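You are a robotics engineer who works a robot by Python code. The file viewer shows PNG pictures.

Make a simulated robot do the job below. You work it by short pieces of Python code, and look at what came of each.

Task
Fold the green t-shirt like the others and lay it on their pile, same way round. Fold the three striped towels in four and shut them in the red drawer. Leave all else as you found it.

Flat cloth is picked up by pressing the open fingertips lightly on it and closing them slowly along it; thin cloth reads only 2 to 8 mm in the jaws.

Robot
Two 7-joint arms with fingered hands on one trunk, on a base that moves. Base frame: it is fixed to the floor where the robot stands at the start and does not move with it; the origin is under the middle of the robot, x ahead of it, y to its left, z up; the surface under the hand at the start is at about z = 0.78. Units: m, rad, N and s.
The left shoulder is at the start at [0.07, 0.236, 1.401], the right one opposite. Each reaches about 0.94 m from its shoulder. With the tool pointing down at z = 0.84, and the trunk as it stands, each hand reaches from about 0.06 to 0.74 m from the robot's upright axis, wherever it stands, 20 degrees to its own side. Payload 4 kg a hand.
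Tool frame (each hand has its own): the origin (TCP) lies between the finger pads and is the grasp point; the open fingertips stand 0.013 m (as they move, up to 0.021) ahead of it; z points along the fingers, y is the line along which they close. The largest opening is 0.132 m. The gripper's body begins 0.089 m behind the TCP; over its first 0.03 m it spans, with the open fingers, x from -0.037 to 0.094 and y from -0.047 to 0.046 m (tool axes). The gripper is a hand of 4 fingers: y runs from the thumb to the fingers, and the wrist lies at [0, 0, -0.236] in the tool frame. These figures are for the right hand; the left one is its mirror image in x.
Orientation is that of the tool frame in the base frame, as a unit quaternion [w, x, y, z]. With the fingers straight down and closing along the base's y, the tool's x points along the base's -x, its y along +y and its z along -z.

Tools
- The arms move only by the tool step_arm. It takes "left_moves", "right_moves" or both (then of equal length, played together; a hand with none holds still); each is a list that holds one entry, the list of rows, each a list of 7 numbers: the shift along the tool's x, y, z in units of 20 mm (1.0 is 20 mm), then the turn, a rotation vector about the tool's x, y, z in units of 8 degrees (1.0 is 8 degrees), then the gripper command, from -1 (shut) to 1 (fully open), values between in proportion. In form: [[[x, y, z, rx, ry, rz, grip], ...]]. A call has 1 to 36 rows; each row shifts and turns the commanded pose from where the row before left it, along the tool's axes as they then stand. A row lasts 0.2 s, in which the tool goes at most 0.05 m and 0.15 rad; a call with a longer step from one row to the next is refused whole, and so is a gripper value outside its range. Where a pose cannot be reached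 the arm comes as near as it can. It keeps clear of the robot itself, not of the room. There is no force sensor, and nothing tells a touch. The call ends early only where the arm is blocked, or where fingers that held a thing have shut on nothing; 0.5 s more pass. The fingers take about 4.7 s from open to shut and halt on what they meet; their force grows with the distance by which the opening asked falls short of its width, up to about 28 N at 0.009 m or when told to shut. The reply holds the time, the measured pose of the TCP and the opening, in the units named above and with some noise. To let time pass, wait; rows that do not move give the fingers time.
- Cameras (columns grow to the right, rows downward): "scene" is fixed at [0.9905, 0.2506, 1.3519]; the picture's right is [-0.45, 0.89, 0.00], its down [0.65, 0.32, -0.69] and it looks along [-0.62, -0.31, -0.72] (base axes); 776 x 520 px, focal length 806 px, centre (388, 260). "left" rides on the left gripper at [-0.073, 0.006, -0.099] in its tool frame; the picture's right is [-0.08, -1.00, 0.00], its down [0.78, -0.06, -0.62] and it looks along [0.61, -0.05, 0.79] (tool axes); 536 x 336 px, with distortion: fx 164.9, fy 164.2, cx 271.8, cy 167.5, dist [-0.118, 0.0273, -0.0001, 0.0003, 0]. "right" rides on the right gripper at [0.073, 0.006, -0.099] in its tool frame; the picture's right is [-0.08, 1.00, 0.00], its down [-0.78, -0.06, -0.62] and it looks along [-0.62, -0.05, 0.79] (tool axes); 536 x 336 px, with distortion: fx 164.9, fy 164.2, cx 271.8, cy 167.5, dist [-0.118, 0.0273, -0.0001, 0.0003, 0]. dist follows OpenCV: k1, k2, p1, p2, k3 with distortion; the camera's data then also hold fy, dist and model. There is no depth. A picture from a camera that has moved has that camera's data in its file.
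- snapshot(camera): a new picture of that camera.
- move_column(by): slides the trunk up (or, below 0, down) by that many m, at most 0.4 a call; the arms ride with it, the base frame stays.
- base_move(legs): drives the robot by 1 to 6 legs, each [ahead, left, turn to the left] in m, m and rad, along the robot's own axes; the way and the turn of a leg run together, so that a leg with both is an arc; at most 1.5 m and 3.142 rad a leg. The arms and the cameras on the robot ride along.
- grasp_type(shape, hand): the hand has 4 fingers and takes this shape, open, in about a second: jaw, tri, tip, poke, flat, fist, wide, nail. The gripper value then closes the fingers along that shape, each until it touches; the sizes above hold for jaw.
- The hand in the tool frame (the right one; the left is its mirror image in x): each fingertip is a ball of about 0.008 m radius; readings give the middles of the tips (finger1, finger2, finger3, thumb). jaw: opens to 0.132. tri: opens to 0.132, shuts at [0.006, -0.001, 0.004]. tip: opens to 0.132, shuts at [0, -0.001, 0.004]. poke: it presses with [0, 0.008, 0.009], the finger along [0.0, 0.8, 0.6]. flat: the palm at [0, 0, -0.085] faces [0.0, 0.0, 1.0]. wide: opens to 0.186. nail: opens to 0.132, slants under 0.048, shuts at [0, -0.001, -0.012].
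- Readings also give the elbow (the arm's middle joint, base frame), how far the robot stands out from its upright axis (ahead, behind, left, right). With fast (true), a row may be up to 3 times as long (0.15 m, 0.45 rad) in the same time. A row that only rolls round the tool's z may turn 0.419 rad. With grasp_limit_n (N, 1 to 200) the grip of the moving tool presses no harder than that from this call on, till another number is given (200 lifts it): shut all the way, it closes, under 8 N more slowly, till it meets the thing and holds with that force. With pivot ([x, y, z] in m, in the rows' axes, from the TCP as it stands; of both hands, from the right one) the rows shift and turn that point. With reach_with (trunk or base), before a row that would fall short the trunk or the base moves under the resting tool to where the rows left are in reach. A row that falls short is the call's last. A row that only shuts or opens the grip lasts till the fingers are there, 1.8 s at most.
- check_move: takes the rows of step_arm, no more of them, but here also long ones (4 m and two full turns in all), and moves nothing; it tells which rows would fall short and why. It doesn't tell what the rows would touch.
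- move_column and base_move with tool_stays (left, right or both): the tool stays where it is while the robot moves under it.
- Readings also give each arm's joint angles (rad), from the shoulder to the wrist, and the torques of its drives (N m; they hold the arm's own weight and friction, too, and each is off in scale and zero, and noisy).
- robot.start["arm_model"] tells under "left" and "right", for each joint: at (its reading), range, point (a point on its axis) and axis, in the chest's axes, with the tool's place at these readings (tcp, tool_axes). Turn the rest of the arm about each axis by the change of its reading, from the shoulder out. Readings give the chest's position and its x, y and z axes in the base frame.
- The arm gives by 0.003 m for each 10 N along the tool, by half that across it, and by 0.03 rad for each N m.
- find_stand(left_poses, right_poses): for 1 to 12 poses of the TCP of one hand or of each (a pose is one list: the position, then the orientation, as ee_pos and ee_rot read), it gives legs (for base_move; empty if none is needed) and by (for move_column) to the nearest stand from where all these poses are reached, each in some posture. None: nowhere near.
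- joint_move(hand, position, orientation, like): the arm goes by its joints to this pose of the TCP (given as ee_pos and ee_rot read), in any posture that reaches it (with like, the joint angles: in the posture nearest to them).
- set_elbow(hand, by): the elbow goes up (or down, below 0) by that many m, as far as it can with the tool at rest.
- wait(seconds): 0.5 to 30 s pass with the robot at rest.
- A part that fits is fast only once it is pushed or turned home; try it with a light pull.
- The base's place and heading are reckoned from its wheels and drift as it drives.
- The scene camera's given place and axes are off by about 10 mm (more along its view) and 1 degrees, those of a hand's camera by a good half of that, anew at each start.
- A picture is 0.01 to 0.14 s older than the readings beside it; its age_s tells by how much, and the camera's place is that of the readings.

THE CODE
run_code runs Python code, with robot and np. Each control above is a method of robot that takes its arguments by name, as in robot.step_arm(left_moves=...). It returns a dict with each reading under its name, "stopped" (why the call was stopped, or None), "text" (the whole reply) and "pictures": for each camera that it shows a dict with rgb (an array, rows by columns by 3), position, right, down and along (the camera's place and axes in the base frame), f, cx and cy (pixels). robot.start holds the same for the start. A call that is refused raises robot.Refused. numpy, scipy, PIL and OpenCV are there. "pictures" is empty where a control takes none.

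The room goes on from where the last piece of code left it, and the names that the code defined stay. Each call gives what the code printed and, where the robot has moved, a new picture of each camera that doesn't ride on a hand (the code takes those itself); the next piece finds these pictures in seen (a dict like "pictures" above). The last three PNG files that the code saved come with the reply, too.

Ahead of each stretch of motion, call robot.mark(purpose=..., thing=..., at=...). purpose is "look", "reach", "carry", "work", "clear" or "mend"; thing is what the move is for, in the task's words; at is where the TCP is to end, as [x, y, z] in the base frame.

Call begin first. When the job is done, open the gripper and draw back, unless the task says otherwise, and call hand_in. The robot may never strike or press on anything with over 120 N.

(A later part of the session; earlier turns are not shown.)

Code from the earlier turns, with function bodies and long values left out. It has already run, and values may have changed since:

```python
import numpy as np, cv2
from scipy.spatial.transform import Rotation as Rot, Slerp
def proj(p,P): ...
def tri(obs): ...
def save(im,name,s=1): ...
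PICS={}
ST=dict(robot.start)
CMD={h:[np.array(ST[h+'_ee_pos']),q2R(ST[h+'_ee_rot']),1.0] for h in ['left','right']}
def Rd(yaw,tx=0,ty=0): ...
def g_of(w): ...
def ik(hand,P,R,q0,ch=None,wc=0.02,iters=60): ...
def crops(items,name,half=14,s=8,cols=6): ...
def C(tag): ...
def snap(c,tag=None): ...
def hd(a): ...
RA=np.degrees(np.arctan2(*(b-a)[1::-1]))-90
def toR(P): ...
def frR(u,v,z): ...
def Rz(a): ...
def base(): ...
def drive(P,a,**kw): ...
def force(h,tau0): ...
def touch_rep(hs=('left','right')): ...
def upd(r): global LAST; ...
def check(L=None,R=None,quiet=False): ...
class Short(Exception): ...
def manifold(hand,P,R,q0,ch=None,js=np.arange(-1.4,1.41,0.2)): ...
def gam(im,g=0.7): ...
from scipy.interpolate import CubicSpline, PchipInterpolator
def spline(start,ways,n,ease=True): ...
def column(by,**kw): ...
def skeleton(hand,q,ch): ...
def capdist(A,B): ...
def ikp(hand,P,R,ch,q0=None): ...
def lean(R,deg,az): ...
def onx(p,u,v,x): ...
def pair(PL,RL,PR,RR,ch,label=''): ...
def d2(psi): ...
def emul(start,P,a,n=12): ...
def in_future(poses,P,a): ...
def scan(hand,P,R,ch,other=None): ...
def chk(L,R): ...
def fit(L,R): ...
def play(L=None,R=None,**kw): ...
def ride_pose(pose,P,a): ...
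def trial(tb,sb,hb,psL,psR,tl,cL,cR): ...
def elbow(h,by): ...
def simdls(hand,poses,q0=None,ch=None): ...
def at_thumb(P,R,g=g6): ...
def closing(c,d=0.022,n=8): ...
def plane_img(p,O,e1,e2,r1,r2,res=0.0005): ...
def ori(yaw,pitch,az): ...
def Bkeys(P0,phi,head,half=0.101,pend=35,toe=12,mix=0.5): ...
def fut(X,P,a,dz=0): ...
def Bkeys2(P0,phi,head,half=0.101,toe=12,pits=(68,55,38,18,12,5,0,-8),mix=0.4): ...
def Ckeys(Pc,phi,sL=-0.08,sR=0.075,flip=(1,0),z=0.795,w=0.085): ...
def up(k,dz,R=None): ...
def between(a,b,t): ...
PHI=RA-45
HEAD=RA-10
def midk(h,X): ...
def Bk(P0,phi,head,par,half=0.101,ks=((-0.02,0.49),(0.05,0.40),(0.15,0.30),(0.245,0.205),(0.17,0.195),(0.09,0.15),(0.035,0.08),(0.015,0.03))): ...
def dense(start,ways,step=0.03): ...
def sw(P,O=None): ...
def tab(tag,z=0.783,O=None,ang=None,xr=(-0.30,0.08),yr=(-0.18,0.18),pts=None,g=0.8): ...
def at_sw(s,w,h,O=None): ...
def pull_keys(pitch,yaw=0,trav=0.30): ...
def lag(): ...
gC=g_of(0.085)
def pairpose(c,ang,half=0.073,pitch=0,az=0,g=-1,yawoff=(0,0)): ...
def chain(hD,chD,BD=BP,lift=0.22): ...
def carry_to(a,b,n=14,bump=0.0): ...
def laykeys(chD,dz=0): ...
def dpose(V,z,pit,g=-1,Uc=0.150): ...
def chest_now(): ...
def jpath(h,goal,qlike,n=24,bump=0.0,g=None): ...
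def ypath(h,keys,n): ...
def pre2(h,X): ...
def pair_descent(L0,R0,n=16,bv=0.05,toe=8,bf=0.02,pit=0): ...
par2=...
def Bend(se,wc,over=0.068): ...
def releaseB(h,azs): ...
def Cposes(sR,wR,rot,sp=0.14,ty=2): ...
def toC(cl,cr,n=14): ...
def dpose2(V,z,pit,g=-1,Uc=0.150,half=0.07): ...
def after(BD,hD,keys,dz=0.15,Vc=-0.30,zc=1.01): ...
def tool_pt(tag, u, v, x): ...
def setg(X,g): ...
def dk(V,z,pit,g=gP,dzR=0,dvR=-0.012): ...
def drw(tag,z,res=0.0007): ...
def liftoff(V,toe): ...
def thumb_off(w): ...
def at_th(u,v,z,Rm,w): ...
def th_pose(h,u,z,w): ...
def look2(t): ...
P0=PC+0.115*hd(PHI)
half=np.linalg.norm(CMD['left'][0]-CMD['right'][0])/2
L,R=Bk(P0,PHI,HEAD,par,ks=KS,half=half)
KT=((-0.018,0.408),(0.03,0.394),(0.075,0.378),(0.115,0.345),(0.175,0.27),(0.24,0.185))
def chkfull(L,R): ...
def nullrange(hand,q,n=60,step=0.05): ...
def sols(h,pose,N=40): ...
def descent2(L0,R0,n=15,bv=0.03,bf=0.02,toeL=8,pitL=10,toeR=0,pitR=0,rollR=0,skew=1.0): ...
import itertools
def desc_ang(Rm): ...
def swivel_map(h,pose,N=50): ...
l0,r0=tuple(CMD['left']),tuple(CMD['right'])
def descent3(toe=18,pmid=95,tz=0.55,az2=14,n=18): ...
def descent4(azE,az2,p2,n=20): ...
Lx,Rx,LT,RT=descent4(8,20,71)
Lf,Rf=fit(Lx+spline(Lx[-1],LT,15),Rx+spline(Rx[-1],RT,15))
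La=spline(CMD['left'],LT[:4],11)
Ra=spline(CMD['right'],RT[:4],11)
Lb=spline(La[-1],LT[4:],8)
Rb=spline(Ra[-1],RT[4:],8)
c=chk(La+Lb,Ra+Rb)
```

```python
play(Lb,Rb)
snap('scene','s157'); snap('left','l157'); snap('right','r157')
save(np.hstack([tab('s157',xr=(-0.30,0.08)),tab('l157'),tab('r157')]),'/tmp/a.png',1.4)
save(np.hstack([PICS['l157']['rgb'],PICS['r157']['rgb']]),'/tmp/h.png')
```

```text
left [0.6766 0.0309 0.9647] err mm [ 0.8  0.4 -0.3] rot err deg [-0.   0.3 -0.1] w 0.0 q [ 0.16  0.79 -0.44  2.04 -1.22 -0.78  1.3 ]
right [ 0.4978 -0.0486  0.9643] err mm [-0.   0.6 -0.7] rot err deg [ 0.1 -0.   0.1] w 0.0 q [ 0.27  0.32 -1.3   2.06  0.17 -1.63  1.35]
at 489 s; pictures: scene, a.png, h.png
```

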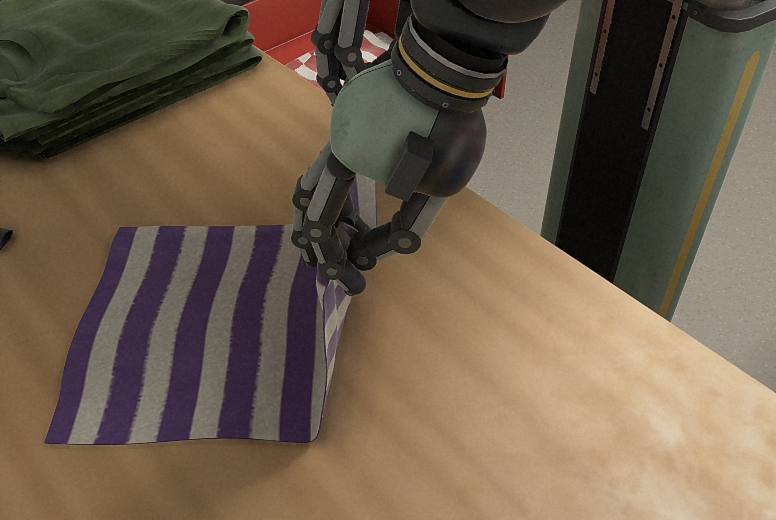

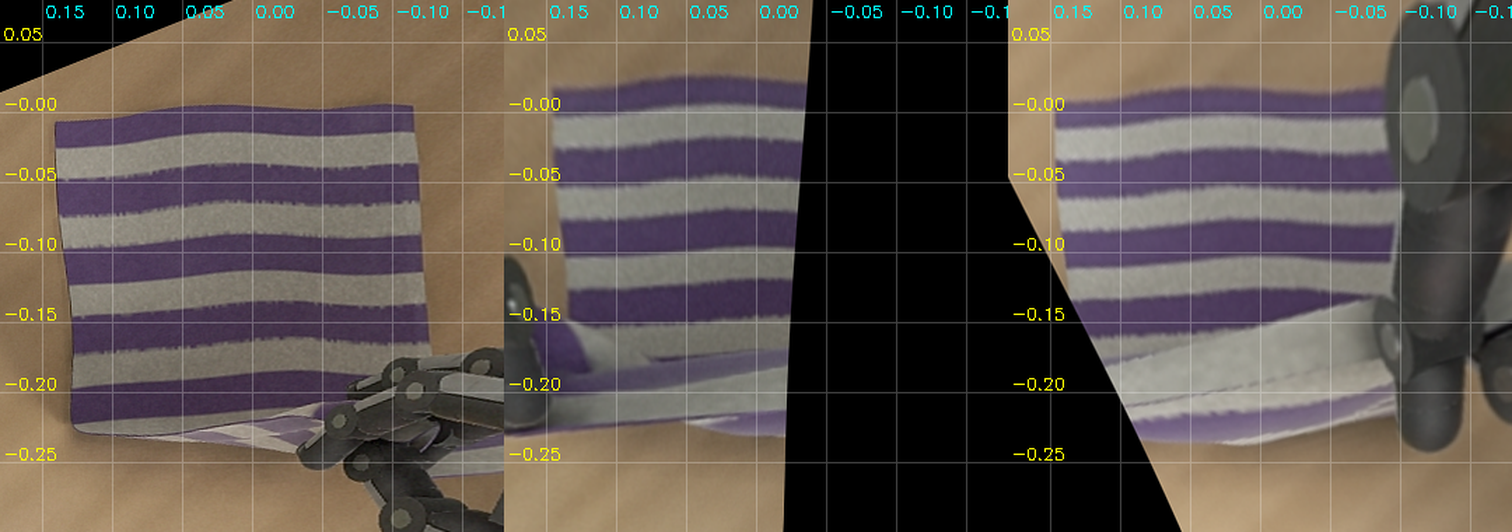

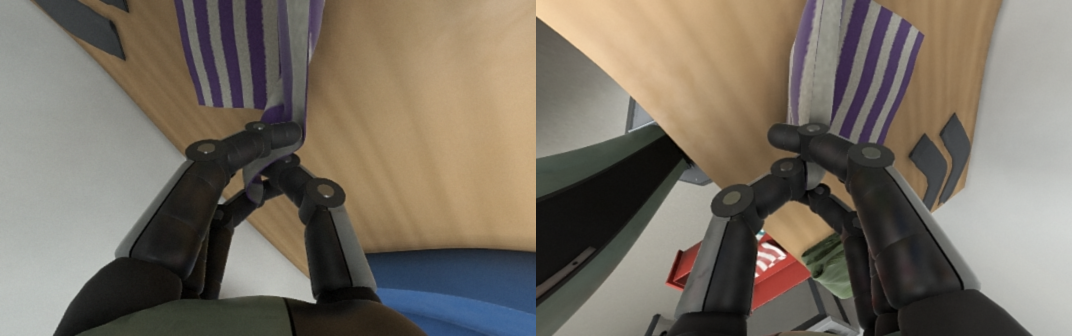

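```python
def tcp_of(tag,h):
    p=PICS[tag]; Rc=np.stack([p['right'],p['down'],p['along']],1)
    sg=1 if h=='right' else -1
    Ct=np.stack([[-0.08,sg*1.0,0],[-sg*0.78,-0.06,-0.62],[-sg*0.62,-0.05,0.79]],1)
    Rt=Rc@np.linalg.inv(Ct); return np.array(p['position'])-Rt@np.array([sg*0.073,0.006,-0.099])
for t in ('t6','t7','t8','ta','tb','tc','td'):
    print(t,sw(tcp_of(t+'l','left')),sw(tcp_of(t+'r','right')))
print('now',sw(tcp_of('l157','left')),sw(tcp_of('r157','right')))
save(np.vstack([np.hstack([tab(t+'s'),tab(t+'l'),tab(t+'r')]) for t in ('ta','tb','tc')]),'/tmp/a.png',1.1)
```

```text
t6 [0.229 0.097 0.189] [ 0.232 -0.093  0.193]
t7 [-0.024  0.097  0.441] [-0.022 -0.096  0.442]
t8 [-0.025  0.097  0.44 ] [-0.022 -0.096  0.442]
ta [0.241 0.097 0.185] [ 0.244 -0.094  0.188]
tb [0.068 0.092 0.033] [ 0.073 -0.098  0.036]
tc [0.008 0.095 0.122] [ 0.011 -0.101  0.124]
td [ 0.168 -0.02   0.066] [ 0.032 -0.005  0.065]
now [0.239 0.097 0.185] [ 0.242 -0.096  0.186]
at 489 s; pictures: a.png
```

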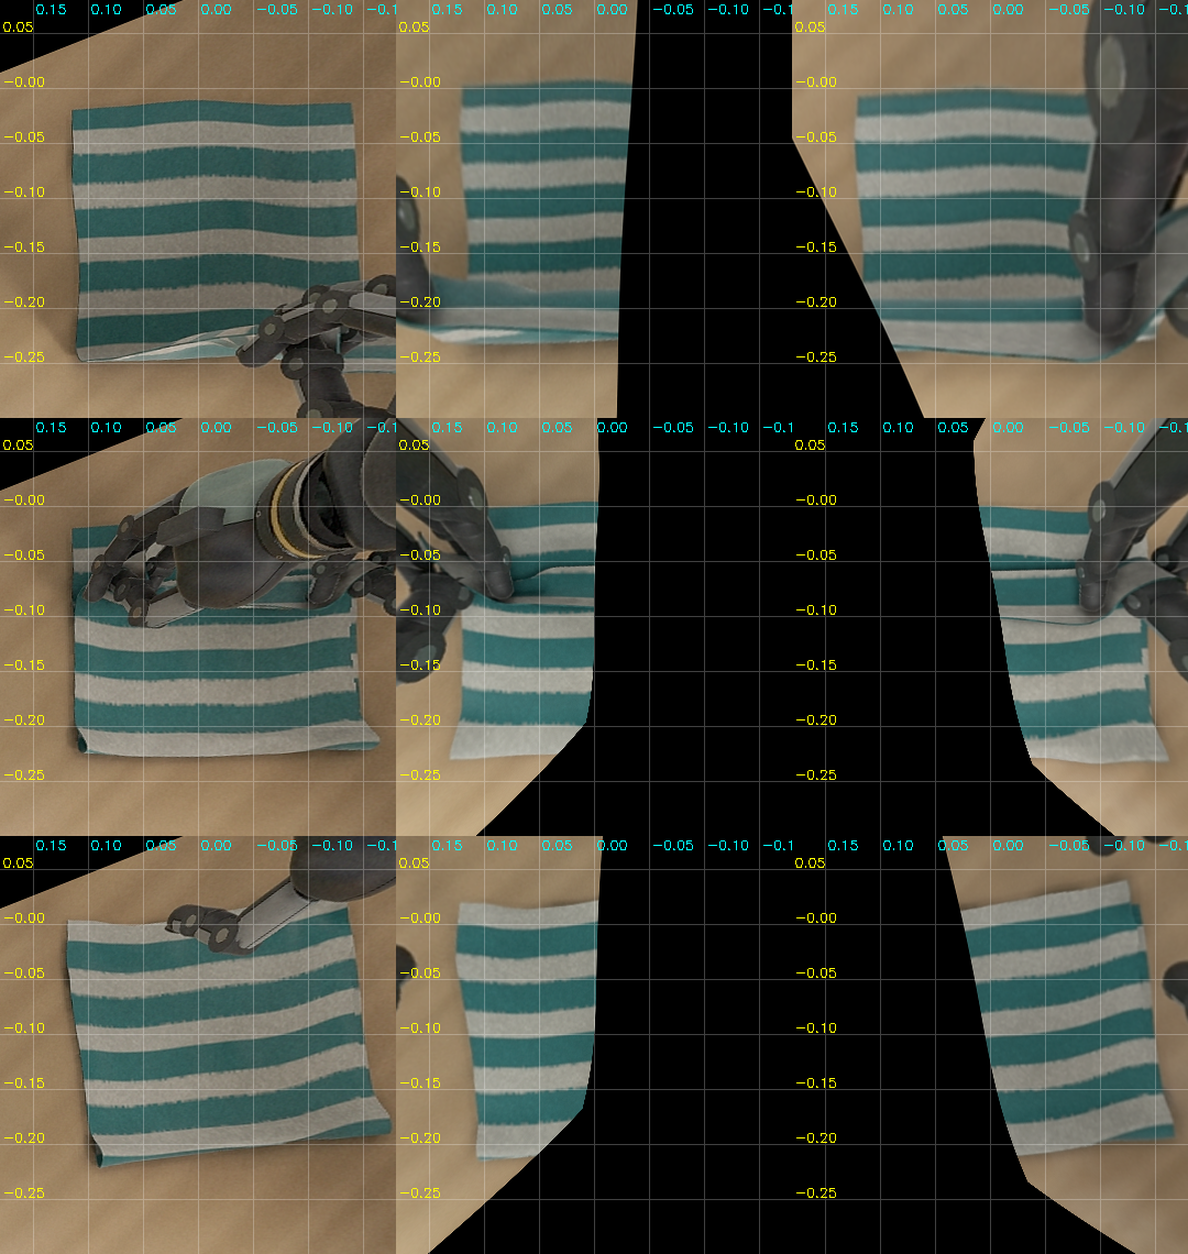

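```python
ims=[]
for tag in ('t4l','t4r','l153','r153'):
    p=C(tag); h='left' if 'l' in tag[-1:] or tag[0]=='l' else 'right'
    im=cv2.resize(p['rgb'],None,fx=3,fy=3,interpolation=cv2.INTER_CUBIC).copy()
    V0=toR(tcp_of(tag,h))[1]; sg=1 if h=='left' else -1
    for d in (0,0.02,0.04,0.06):
        for U,z in((0.895,1.325),):
            u,ok=proj(p,frR(U,V0+sg*d,z)); cv2.circle(im,(int(u[0]*3),int(u[1]*3)),3,(255,0,0),-1)
    print(tag,toR(tcp_of(tag,h)))
    ims.append(im[150:750,500:1150])
save(np.vstack([np.hstack(ims[:2]),np.hstack(ims[2:])]),'/tmp/a.png')
```

```text
t4l [0.821 0.068 1.154]
t4r [ 0.819 -0.12   1.161]
l153 [0.805 0.352 1.22 ]
r153 [0.803 0.162 1.222]
at 489 s; pictures: a.png
```

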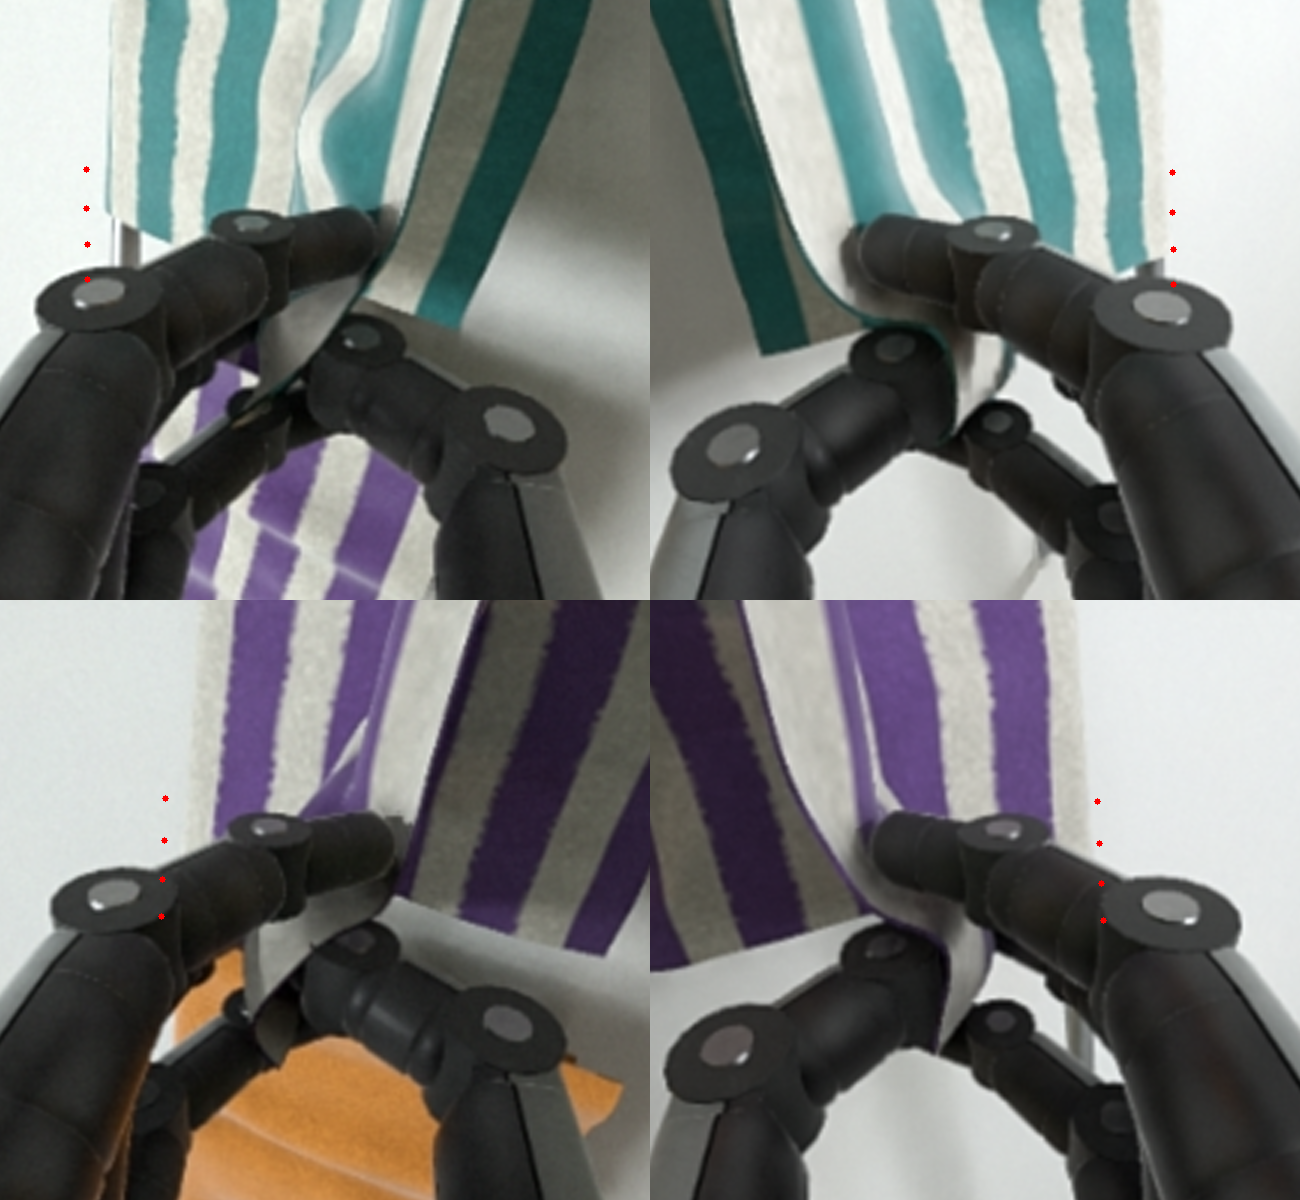

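```python
se=-0.016; wc=0.0155
Lw=[(at_sw(se+s+0.004,wc-0.05*(s-0.068)+half,h),k[1],-1) for (s,h),k in zip(((0.168,0.165),(0.115,0.122),(0.084,0.073),(0.068,0.032)),L[4:])]
Rw=[(at_sw(se+s-0.004,wc-0.05*(s-0.068)-half,h),k[1],-1) for (s,h),k in zip(((0.168,0.165),(0.115,0.122),(0.084,0.073),(0.068,0.032)),R[4:])]
Lx=spline(CMD['left'],Lw,13); Rx=spline(CMD['right'],Rw,13)
c=chk(Lx,Rx); print(c); assert not c
robot.mark(purpose='work',thing='purple striped towel',at=[float(v) for v in Rx[-1][0]])
play(Lx,Rx)
snap('scene','s158'); snap('left','l158'); snap('right','r158')
save(np.vstack([np.hstack([tab('s158'),tab('l158'),tab('r158')]),np.hstack([tab('tbs'),tab('tbl'),tab('tbr')])]),'/tmp/a.png',1.3)
save(np.vstack([np.hstack([PICS['l158']['rgb'],PICS['r158']['rgb']]),np.hstack([PICS['tbl']['rgb'],PICS['tbr']['rgb']])]),'/tmp/h.png',1.3)
```

```text
[]
left [ 0.7655 -0.131   0.812 ] err mm [0.4 0.  0. ] rot err deg [-0.1  0.   0.2] w 0.0 q [ 0.85  0.18 -1.12  0.68 -0.94 -0.59  0.96]
right [ 0.5909 -0.2185  0.8122] err mm [ 0.4 -0.4  0.2] rot err deg [0.1 0.  0. ] w 0.0 q [ 0.25 -0.11 -0.39  1.18  0.05 -1.45  0.71]
at 493 s; pictures: scene, a.png, h.png
```

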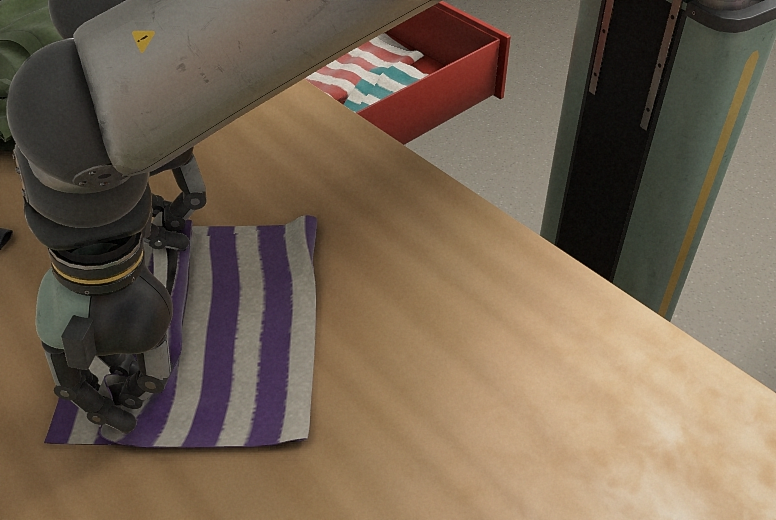

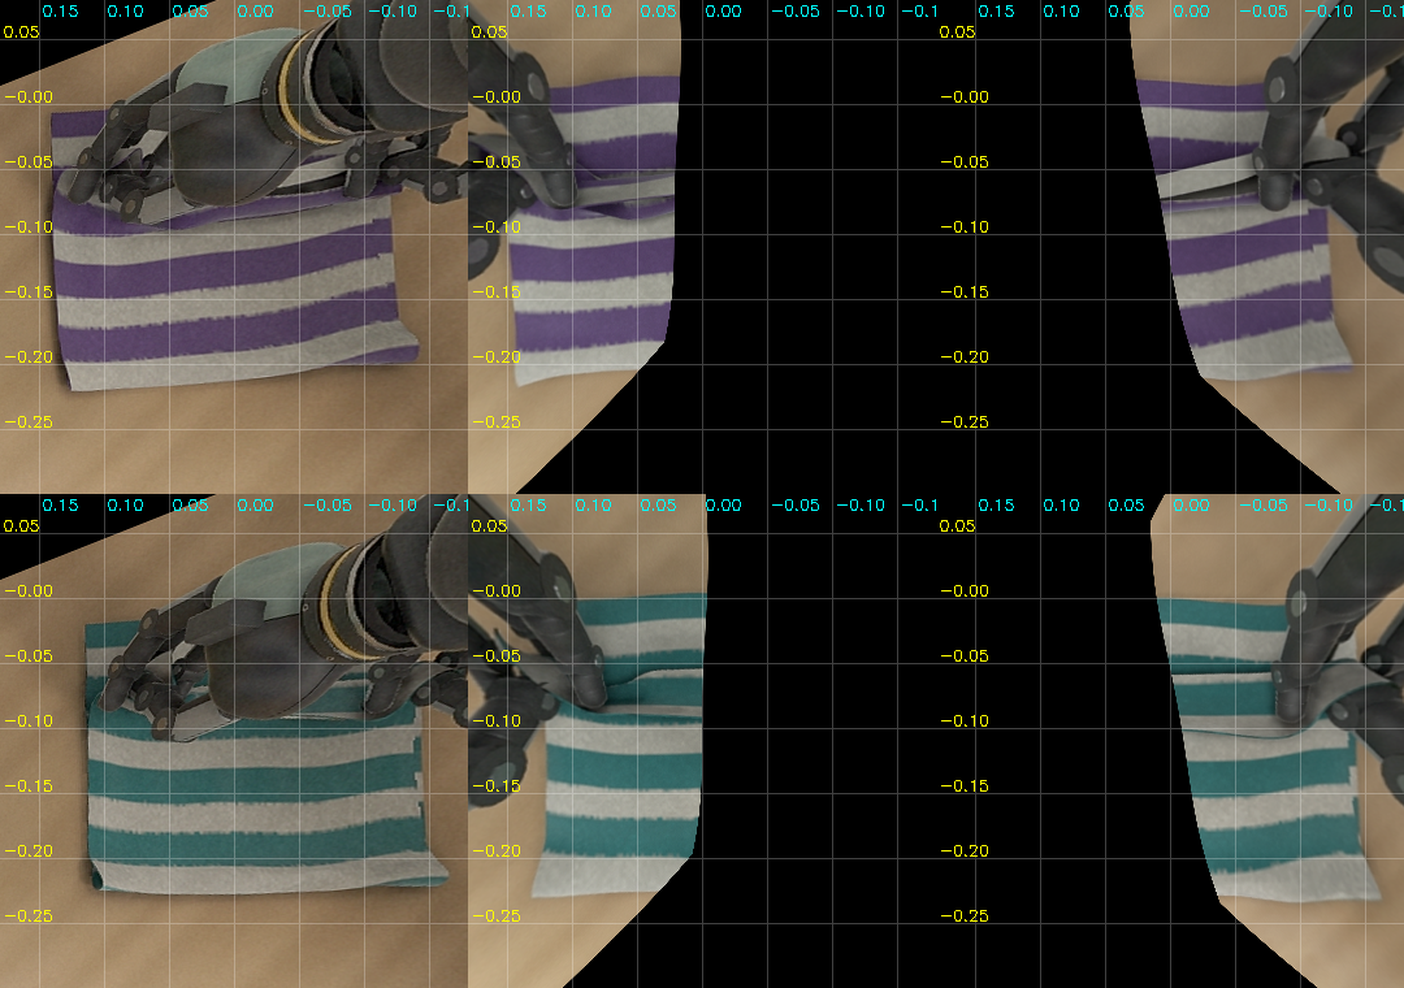

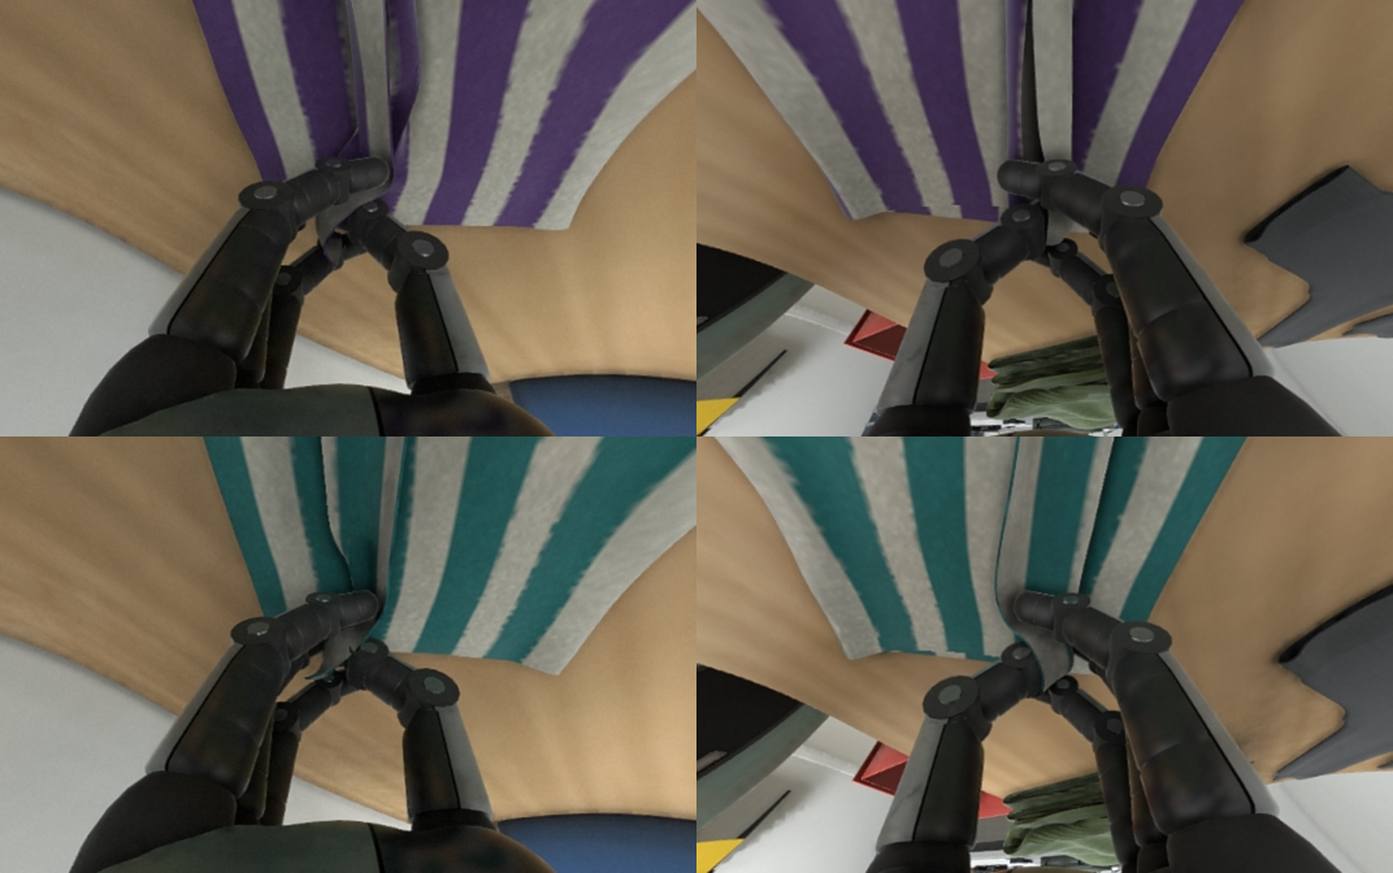

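```python
def releaseB2(h,azs):
    p,Rm,_=CMD[h]; d=hd(PHI); e=-hd(PHI+90); z=np.array([0,0,1.]); az=HEAD+azs
    A=[(p+0.007*d+0.004*e,Rm,-1),(p+0.014*d+0.008*e,Rm,-1),(p+0.014*d+0.008*e,Rm,g_of(0.03))]
    p=p+0.008*e
    return A+[(p+0.022*d,Rm,g_of(0.038)),(p+0.036*d,lean(Rm,2,az),g_of(0.042)),(p+0.052*d+0.001*z,lean(Rm,4,az),g_of(0.045)),(p+0.068*d+0.005*z,lean(Rm,7,az),g_of(0.045)),(p+0.078*d+0.025*z,lean(Rm,9,az),g_of(0.05)),(p+0.074*d+0.06*z,lean(Rm,10,az),g_of(0.055)),(p+0.06*d+0.09*z,lean(Rm,10,az),g_of(0.06))]
Lx=releaseB2('left',-20); Rx=releaseB2('right',5)
c=chk(Lx,Rx); print(c); assert not c
robot.mark(purpose='clear',thing='purple striped towel',at=[float(v) for v in Rx[-1][0]])
play(Lx[:3],Rx[:3]); 
assert min(ST['left_grip_width'],ST['right_grip_width'])>0.02
play(Lx[3:],Rx[3:])
snap('scene','s159'); snap('left','l159'); snap('right','r159')
save(np.hstack([tab('s159'),tab('l159'),tab('r159')]),'/tmp/a.png',1.4)
save(np.hstack([PICS['l159']['rgb'],PICS['r159']['rgb']]),'/tmp/h.png',1.3)
```

```text
[]
left [ 0.764  -0.147   0.8117] err mm [ 0.4  0.1 -0.3] rot err deg [0.1 0.1 0.1] w 0.0313 q [ 0.87  0.12 -1.12  0.59 -0.92 -0.58  0.94]
right [ 0.5894 -0.2344  0.8114] err mm [ 0.5 -0.3 -0.6] rot err deg [0.1 0.  0. ] w 0.0304 q [ 0.26 -0.1  -0.36  1.17  0.03 -1.45  0.69]
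left [ 0.783  -0.1881  0.9018] err mm [ 0.6  1.  -0.2] rot err deg [0.2 0.1 0.2] w 0.0592 q [ 0.88  0.25 -1.05  0.99 -0.97 -0.71  1.09]
right [ 0.6079 -0.275   0.9021] err mm [0.2 1.1 0.1] rot err deg [ 0.2  0.1 -0.1] w 0.0592 q [ 0.22 -0.03 -0.35  1.5   0.04 -1.54  0.67]
at 498 s; pictures: scene, a.png, h.png
```

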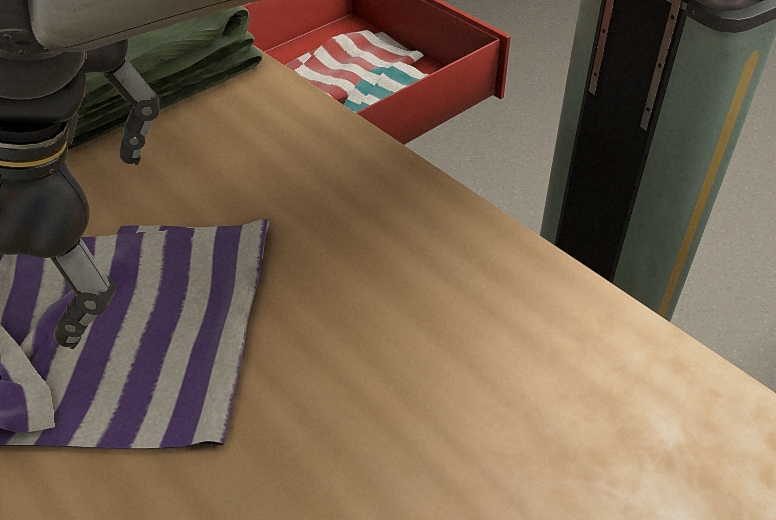

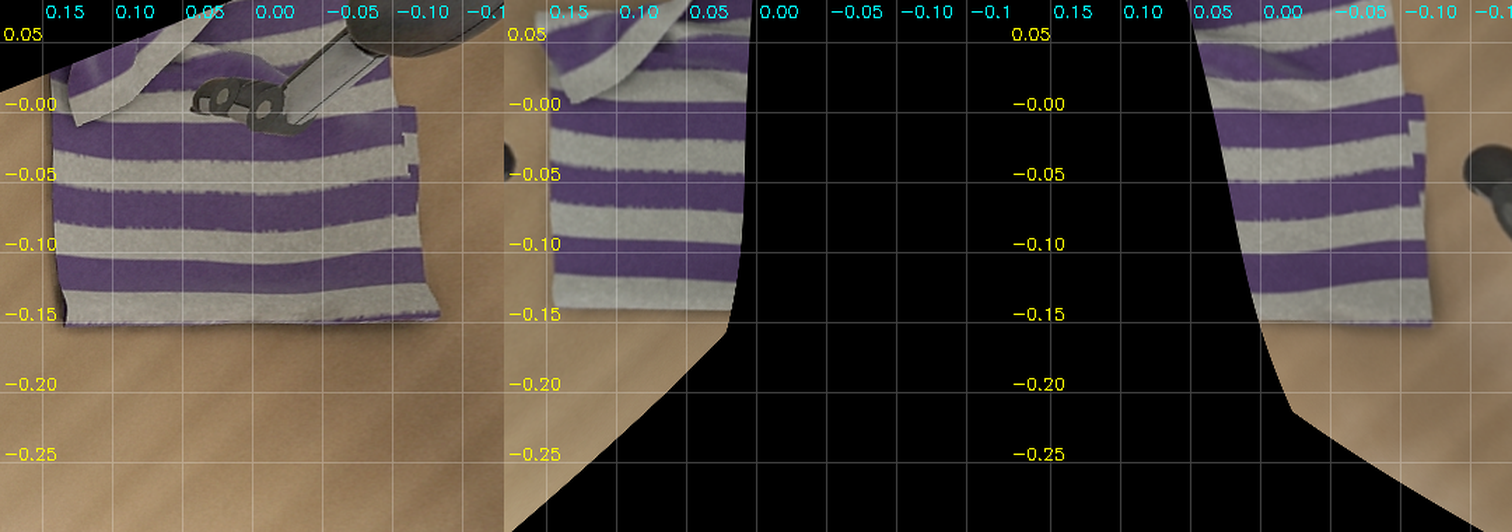

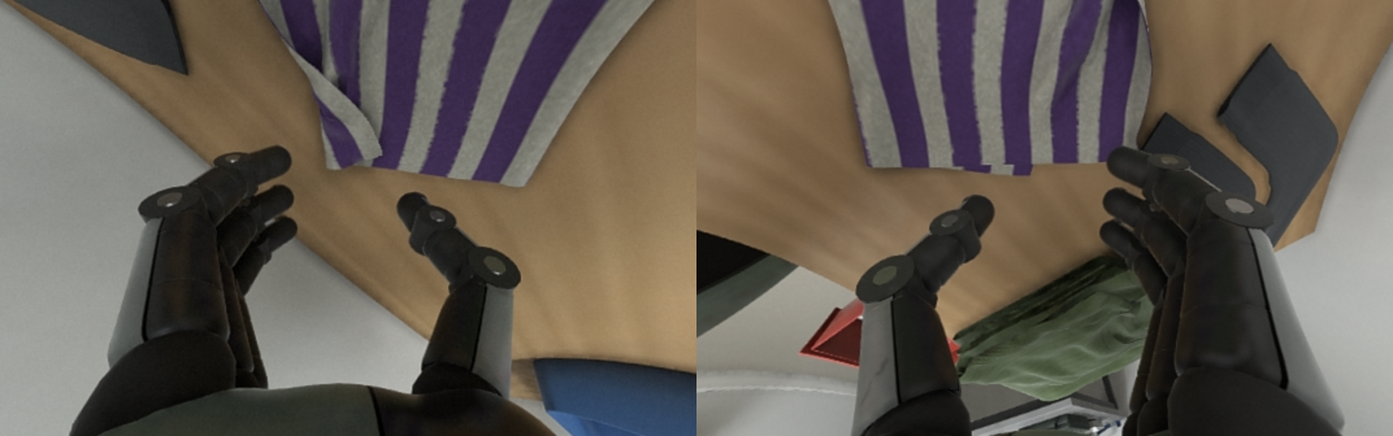

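```python
snap('scene','s160'); snap('left','l160'); snap('right','r160')
kw=dict(xr=(-0.20,0.30),yr=(-0.22,0.22))
save(np.vstack([np.hstack([tab('s160',**kw),tab('l160',**kw),tab('r160',**kw)]),np.hstack([tab('s157',**kw),tab('l157',**kw),tab('r157',**kw)])]),'/tmp/a.png',1.15)
save(np.vstack([gam(PICS['l160']['rgb'],0.8) if callable(gam) else PICS['l160']['rgb'],PICS['r160']['rgb']]),'/tmp/h.png',2.2)
print(sw(CMD['left'][0]),sw(CMD['right'][0]))
```

```text
[-0.004  0.105  0.122] [-0.012 -0.09   0.122]
at 498 s; pictures: a.png, h.png
```

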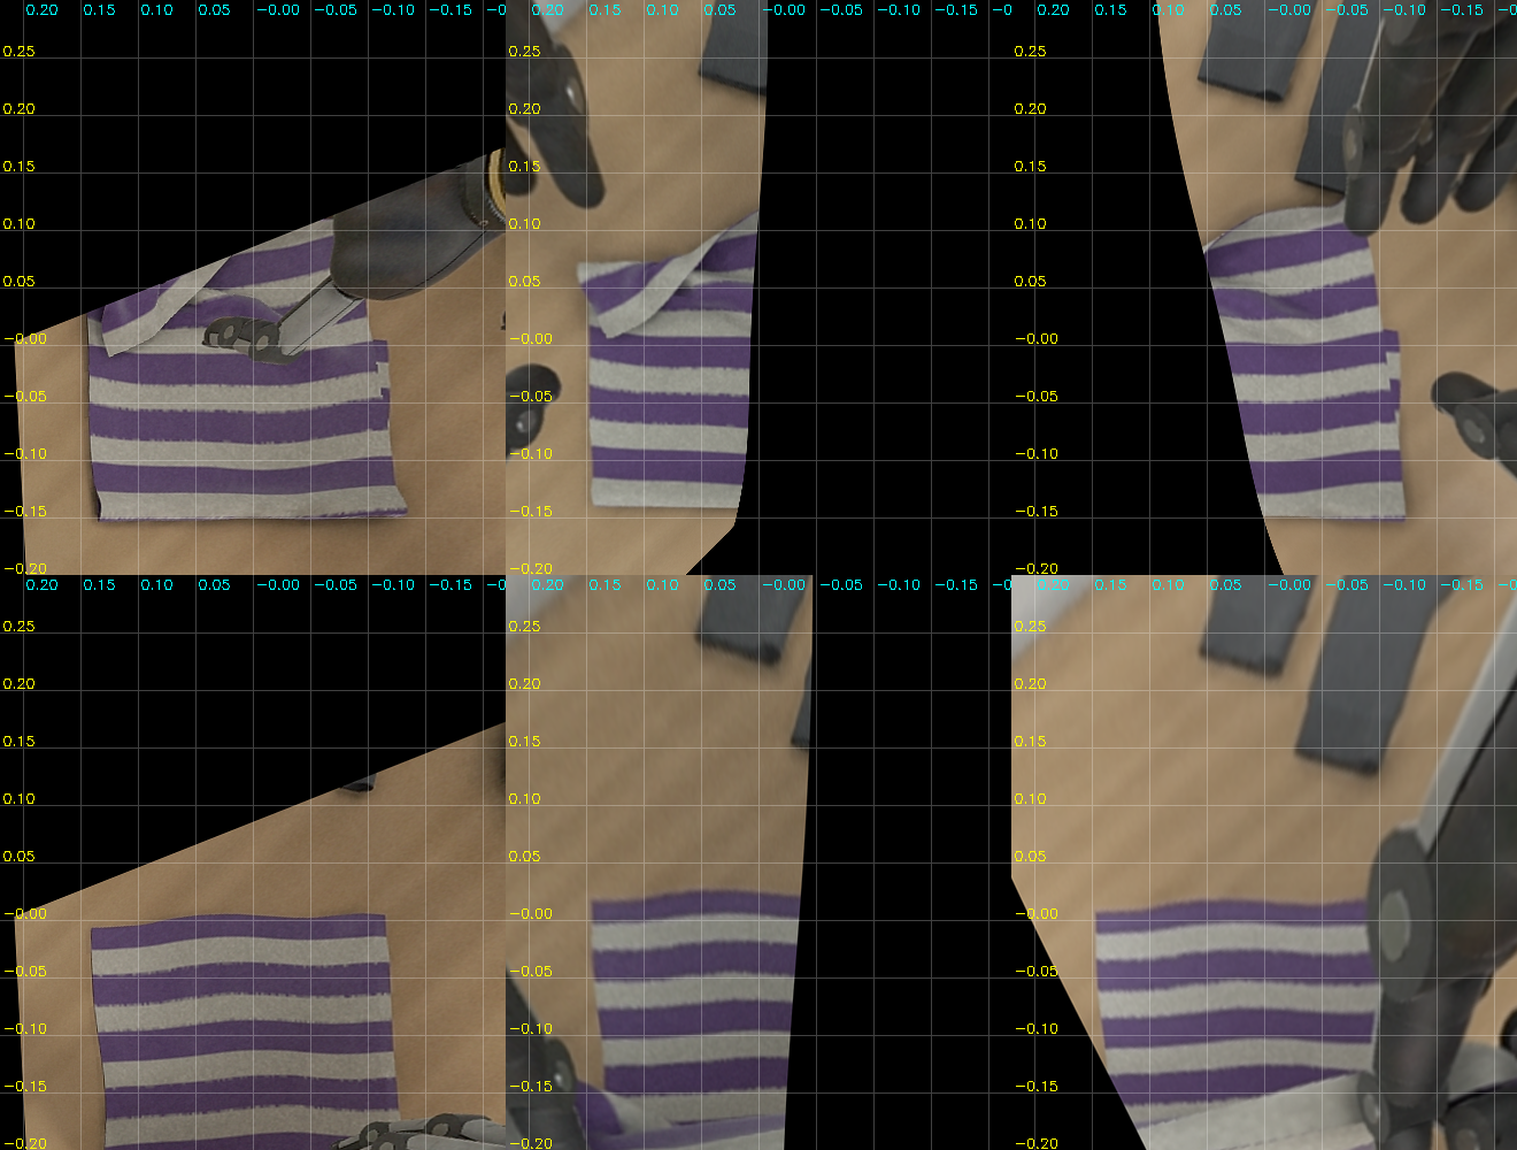

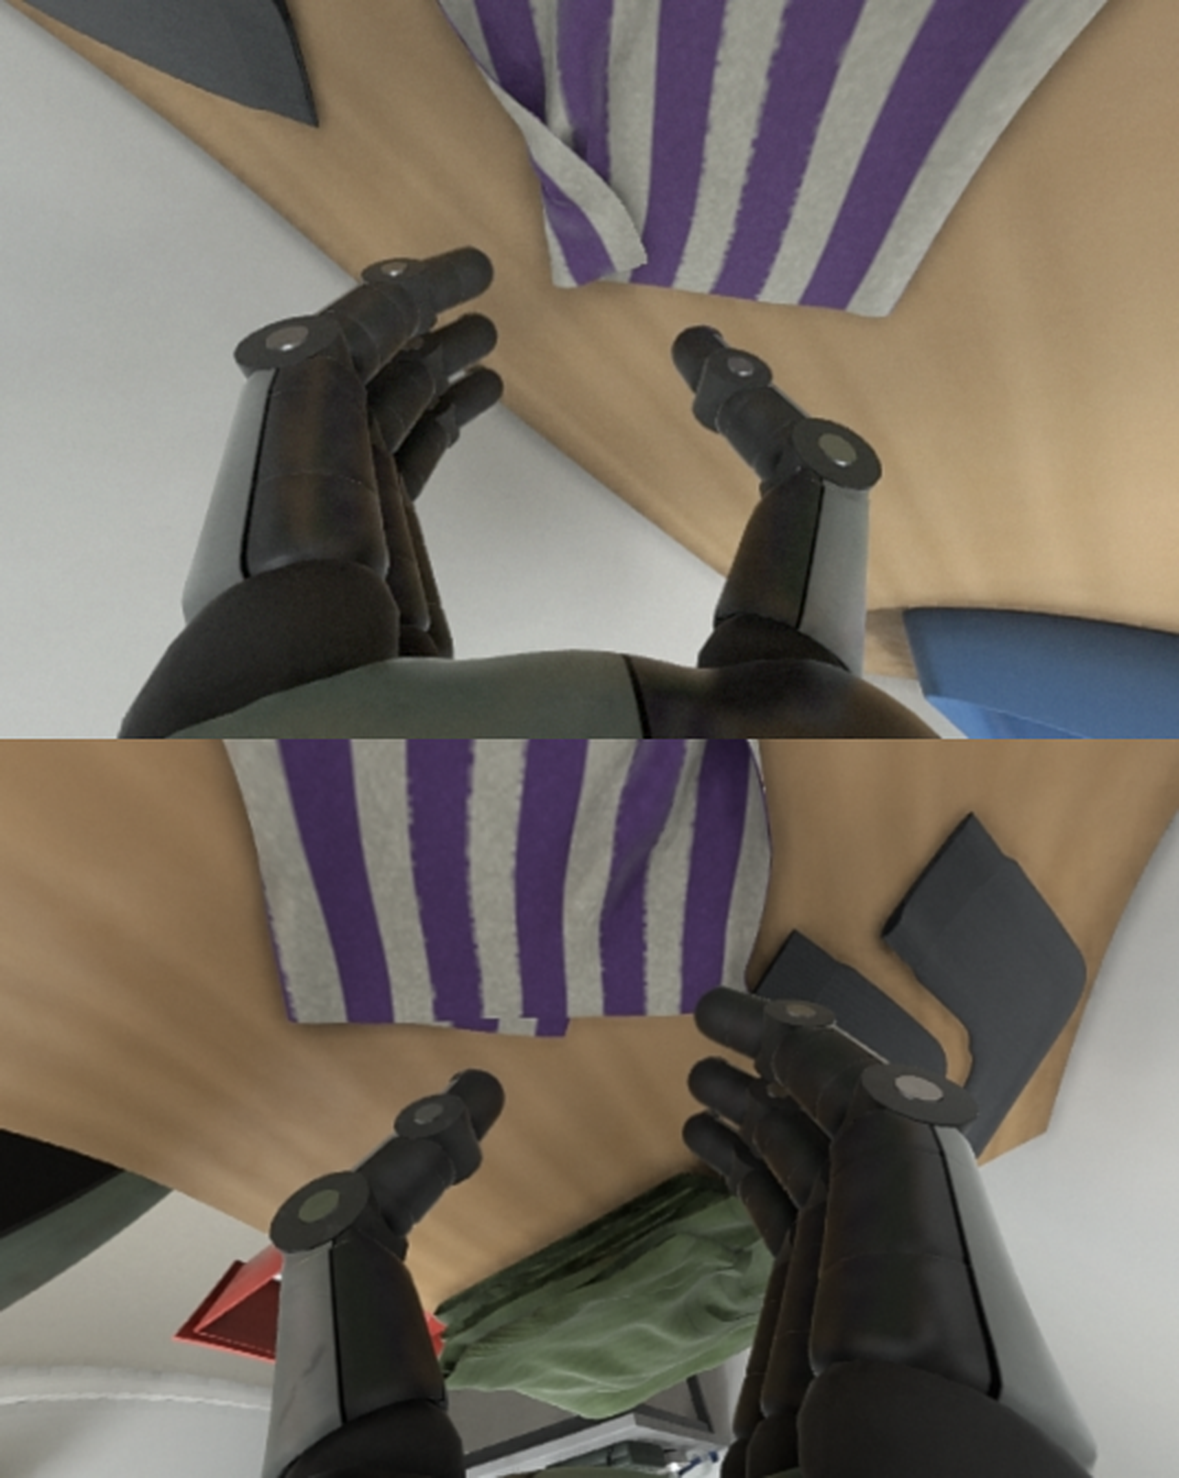

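```python
print({k:v for k,v in ST.items() if 'stand' in k or 'out' in k or 'axis' in k})
crops([('s160',53,428),('l160',293.6,119.5),('s160',222,444),('l160',402,143),('l160',254,130),('r160',259,134)],'/tmp/a.png',half=22,s=5,cols=3)
print('flap corner',[ (sw(x) if isinstance(x,np.ndarray) and x.shape==(3,) else x) for x in (lambda r: r if isinstance(r,tuple) else (r,))(tri([(C('s160'),53,428),(C('l160'),293.6,119.5)]))])
print('fold corner',[ (sw(x) if isinstance(x,np.ndarray) and x.shape==(3,) else x) for x in (lambda r: r if isinstance(r,tuple) else (r,))(tri([(C('s160'),222,444),(C('l160'),402,143)]))])
```

```text
{'stands out': [0.72, 0.29, 0.38, 0.3], "right joints allow a turn about the tool's z of": [1.92, -6.283], "left joints allow a turn about the tool's z of": [5.061, -3.665]}
flap corner [array([0.001, 0.129, 0.004]), [array([-10.6,   0.4]), array([ 5.9, -1.7])]]
fold corner [array([0.145, 0.14 , 0.003]), [array([-9.1,  5.2]), array([ 7.3, -1.7])]]
at 498 s; pictures: a.png
```

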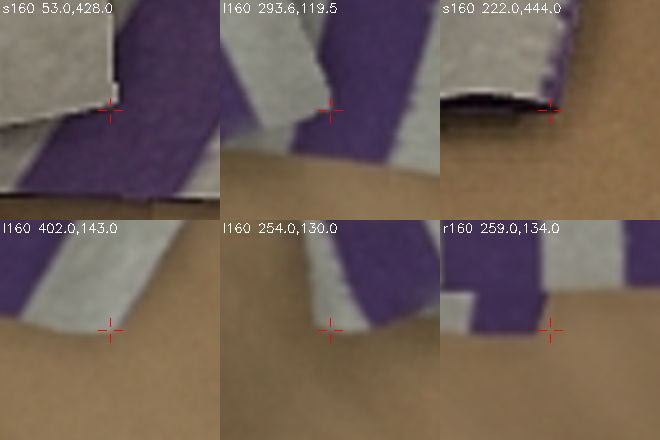

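```python
def pinchpose(h,s,w,hh,yaw,g,tx=-2,ty=2):
    az=PHI+yaw+(-90 if h=='left' else 90)
    return (at_sw(s,w,hh),lean(Rd(PHI+yaw,tx),ty,az),g)
for Wd in (0.06,0.085,0.1): print(Wd,g_of(Wd))
print(np.round(ST['left_fingertips'],4),ST['left_grip_width'])
cands=[(0.137,0.144,HEAD,-0.15),(0.18,0.14,HEAD-5,-0.15),(0.18,0.14,HEAD-10,-0.10),(0.18,0.14,HEAD-10,-0.15),(0.19,0.14,HEAD-12,-0.12),(0.17,0.13,HEAD-10,-0.15)]
keysL=[pinchpose('left',-0.09,0.115,0.014,0,gC),pinchpose('left',0.15,0.115,0.225,0,-1),pinchpose('left',0.205,0.11,0.17,0,-1),pinchpose('left',0.035,0.105,0.018,0,-1),Cposes(0.02,0.01,3)[0]]
keysR=[pinchpose('right',-0.08,-0.05,0.014,8,gC),pinchpose('right',0.15,-0.05,0.225,8,-1),pinchpose('right',0.205,-0.06,0.17,8,-1),pinchpose('right',0.035,-0.065,0.018,8,-1),Cposes(0.02,0.01,3)[1]]
for U,V,a,dz in cands:
    b=frR(U,V,1.4505+dz); chh=(b,Rz(a)); print(U,V,round(a-RA,1),dz)
    for h,K in(('left',keysL),('right',keysR)):
        q=np.array(ST[h+'_joint angles']); o=[]
        for k in K:
            q,e1,e2=ik(h,k[0],k[1],q,chh); o.append(f'{e1*1000:.0f}/{q[3]:.2f}/{q[4]:.1f}')
        print('   ',h,o)
```

```text
0.06 -0.09090909090909094
0.085 0.28787878787878785
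0.1 0.5151515151515151
[[-0.0236  0.0366  0.0054]
 [-0.0001  0.0369  0.0056]
 [ 0.0237  0.0384  0.0051]
 [ 0.0005 -0.0391  0.0032]] 0.0592
0.137 0.144 -10.0 -0.15
    left ['32/0.06/0.2', '217/0.03/1.5', '238/0.03/1.5', '18/0.03/1.3', '120/0.03/1.4']
    right ['0/1.11/0.0', '70/1.94/0.2', '45/1.98/0.2', '0/1.48/0.4', '0/1.10/-0.2']
0.18 0.14 -15.0 -0.15
    left ['0/0.40/-0.7', '87/2.11/-0.2', '62/2.22/-0.2', '0/1.41/-0.2', '0/1.94/-0.0']
    right ['0/1.22/0.1', '76/2.01/0.2', '47/2.03/0.2', '0/1.57/0.4', '0/1.21/-0.2']
0.18 0.14 -20.0 -0.1
    left ['0/0.41/-0.6', '60/2.13/-0.2', '35/2.20/0.0', '0/1.38/0.0', '0/1.87/-0.3']
    right ['0/0.94/-0.2', '43/1.88/0.1', '18/1.90/0.0', '0/1.38/0.0', '0/0.75/-0.9']
0.18 0.14 -20.0 -0.15
    left ['0/0.46/-1.0', '90/2.19/0.2', '62/2.29/0.2', '0/1.50/0.3', '0/2.00/0.1']
    right ['0/1.11/0.0', '72/1.93/0.1', '44/1.97/0.1', '0/1.49/0.4', '0/1.09/-0.3']
0.19 0.14 -22.0 -0.12
    left ['0/0.44/-1.1', '75/2.22/-0.2', '48/2.29/0.0', '0/1.50/-0.0', '0/1.97/-0.1']
    right ['0/1.03/-0.2', '54/1.91/-0.2', '30/1.93/0.0', '0/1.44/0.0', '0/0.87/-0.9']
0.17 0.13 -20.0 -0.15
    left ['0/0.45/-1.0', '89/2.17/0.1', '62/2.26/0.1', '0/1.47/0.3', '0/1.99/0.1']
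    right ['0/1.05/-0.1', '67/1.88/-0.2', '42/1.92/0.1', '0/1.44/0.4', '0/1.02/-0.3']
at 498 s; pictures: none, as the robot has not moved
```

```python
def po(h,s,w,hh,pit,az,yaw,g=-1): return (at_sw(s,w,hh),ori(PHI+yaw,pit,az),g)
cl,cr=Cposes(0.02,0.01,3)
def keys(a):
    KL=[pinchpose('left',-0.07,0.11,0.014,0,gC),po('left',0.04,0.11,0.12,16,a-15,0),po('left',0.15,0.11,0.215,34,a-15,0),po('left',0.20,0.11,0.17,28,a-15,0),po('left',0.045,0.105,0.018,0,a,0)]
    KR=[pinchpose('right',-0.075,-0.055,0.014,8,gC),po('right',0.04,-0.055,0.12,16,a+20,8),po('right',0.15,-0.055,0.215,34,a+20,8),po('right',0.20,-0.06,0.17,28,a+20,8),po('right',0.045,-0.065,0.018,0,a,8)]
    return KL+[cl,up(cl,0.13)],KR+[cr,up(cr,0.13)]
for U,V,da,dz in [(0.19,0.14,-25,-0.08),(0.19,0.14,-25,-0.11),(0.19,0.12,-22,-0.08),(0.19,0.10,-20,-0.08),(0.19,0.10,-15,-0.08),(0.19,0.07,-12,-0.08),(0.19,0.07,-17,-0.06)]:
    a=RA+da; chh=(frR(U,V,1.4505+dz),Rz(a)); print(U,V,da,dz)
    for h,K in zip(('left','right'),keys(a)):
        q=np.array(ST[h+'_joint angles']); o=[]
        for k in K:
            q,e1,e2=ik(h,k[0],k[1],q,chh); o.append(f'{e1*1000:.0f}/{q[3]:.2f}/{q[5]:.1f}')
        print('   ',h,o)
```

```text
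0.19 0.14 -25 -0.08
    left ['0/0.51/-0.6', '0/1.79/-0.5', '0/2.43/-0.7', '0/2.41/-0.7', '0/1.31/-0.3', '0/1.83/-0.5', '0/2.15/-0.3']
    right ['0/0.81/-1.4', '0/1.67/-1.6', '0/2.10/-1.8', '0/2.03/-1.8', '0/1.24/-1.6', '0/0.61/-1.3', '0/1.19/-1.8']
0.19 0.14 -25 -0.11
    left ['0/0.63/-0.7', '0/1.85/-0.4', '0/2.48/-0.6', '0/2.47/-0.7', '0/1.40/-0.2', '0/1.92/-0.5', '0/2.21/-0.2']
    right ['0/0.95/-1.5', '0/1.73/-1.7', '0/2.14/-1.8', '0/2.08/-1.8', '0/1.33/-1.7', '0/0.71/-1.4', '0/1.23/-1.9']
0.19 0.12 -22 -0.08
    left ['0/0.48/-0.7', '0/1.78/-0.5', '0/2.41/-0.7', '0/2.40/-0.7', '0/1.29/-0.3', '0/1.83/-0.5', '0/2.15/-0.3']
    right ['0/0.90/-1.4', '0/1.70/-1.7', '0/2.11/-1.8', '0/2.03/-1.8', '0/1.28/-1.6', '0/0.65/-1.3', '0/1.22/-1.8']
0.19 0.1 -20 -0.08
    left ['0/0.48/-0.7', '0/1.77/-0.5', '0/2.40/-0.7', '0/2.38/-0.7', '0/1.29/-0.3', '0/1.83/-0.5', '0/2.15/-0.3']
    right ['0/0.95/-1.4', '0/1.71/-1.7', '0/2.09/-1.8', '0/2.01/-1.8', '0/1.29/-1.6', '0/0.66/-1.3', '0/1.23/-1.8']
0.19 0.1 -15 -0.08
    left ['0/0.45/-1.1', '0/1.77/-1.7', '0/2.36/-1.7', '0/2.34/-1.7', '0/1.29/-1.6', '0/1.85/-1.7', '4/2.14/-2.0']
    right ['0/1.08/-1.5', '0/1.78/-1.7', '0/2.16/-1.7', '0/2.08/-1.7', '0/1.37/-1.6', '0/0.79/-1.3', '0/1.33/-1.9']
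0.19 0.07 -12 -0.08
    left ['0/0.45/-1.1', '0/1.76/-1.7', '0/2.34/-1.7', '0/2.32/-1.7', '0/1.27/-1.6', '0/1.85/-1.7', '5/2.14/-2.0']
    right ['0/1.12/-1.5', '0/1.78/-1.7', '0/2.14/-1.7', '0/2.04/-1.7', '0/1.38/-1.6', '0/0.82/-1.3', '0/1.34/-1.9']
0.19 0.07 -17 -0.06
    left ['0/0.42/-0.9', '0/1.72/-0.5', '0/2.35/-0.7', '0/2.32/-0.6', '0/1.21/-0.3', '0/1.77/-0.5', '0/2.11/-0.3']
    right ['0/0.91/-1.4', '0/1.67/-1.6', '0/2.04/-1.7', '0/1.94/-1.7', '0/1.23/-1.6', '0/0.59/-1.2', '0/1.20/-1.8']
at 498 s; pictures: none, as the robot has not moved
```

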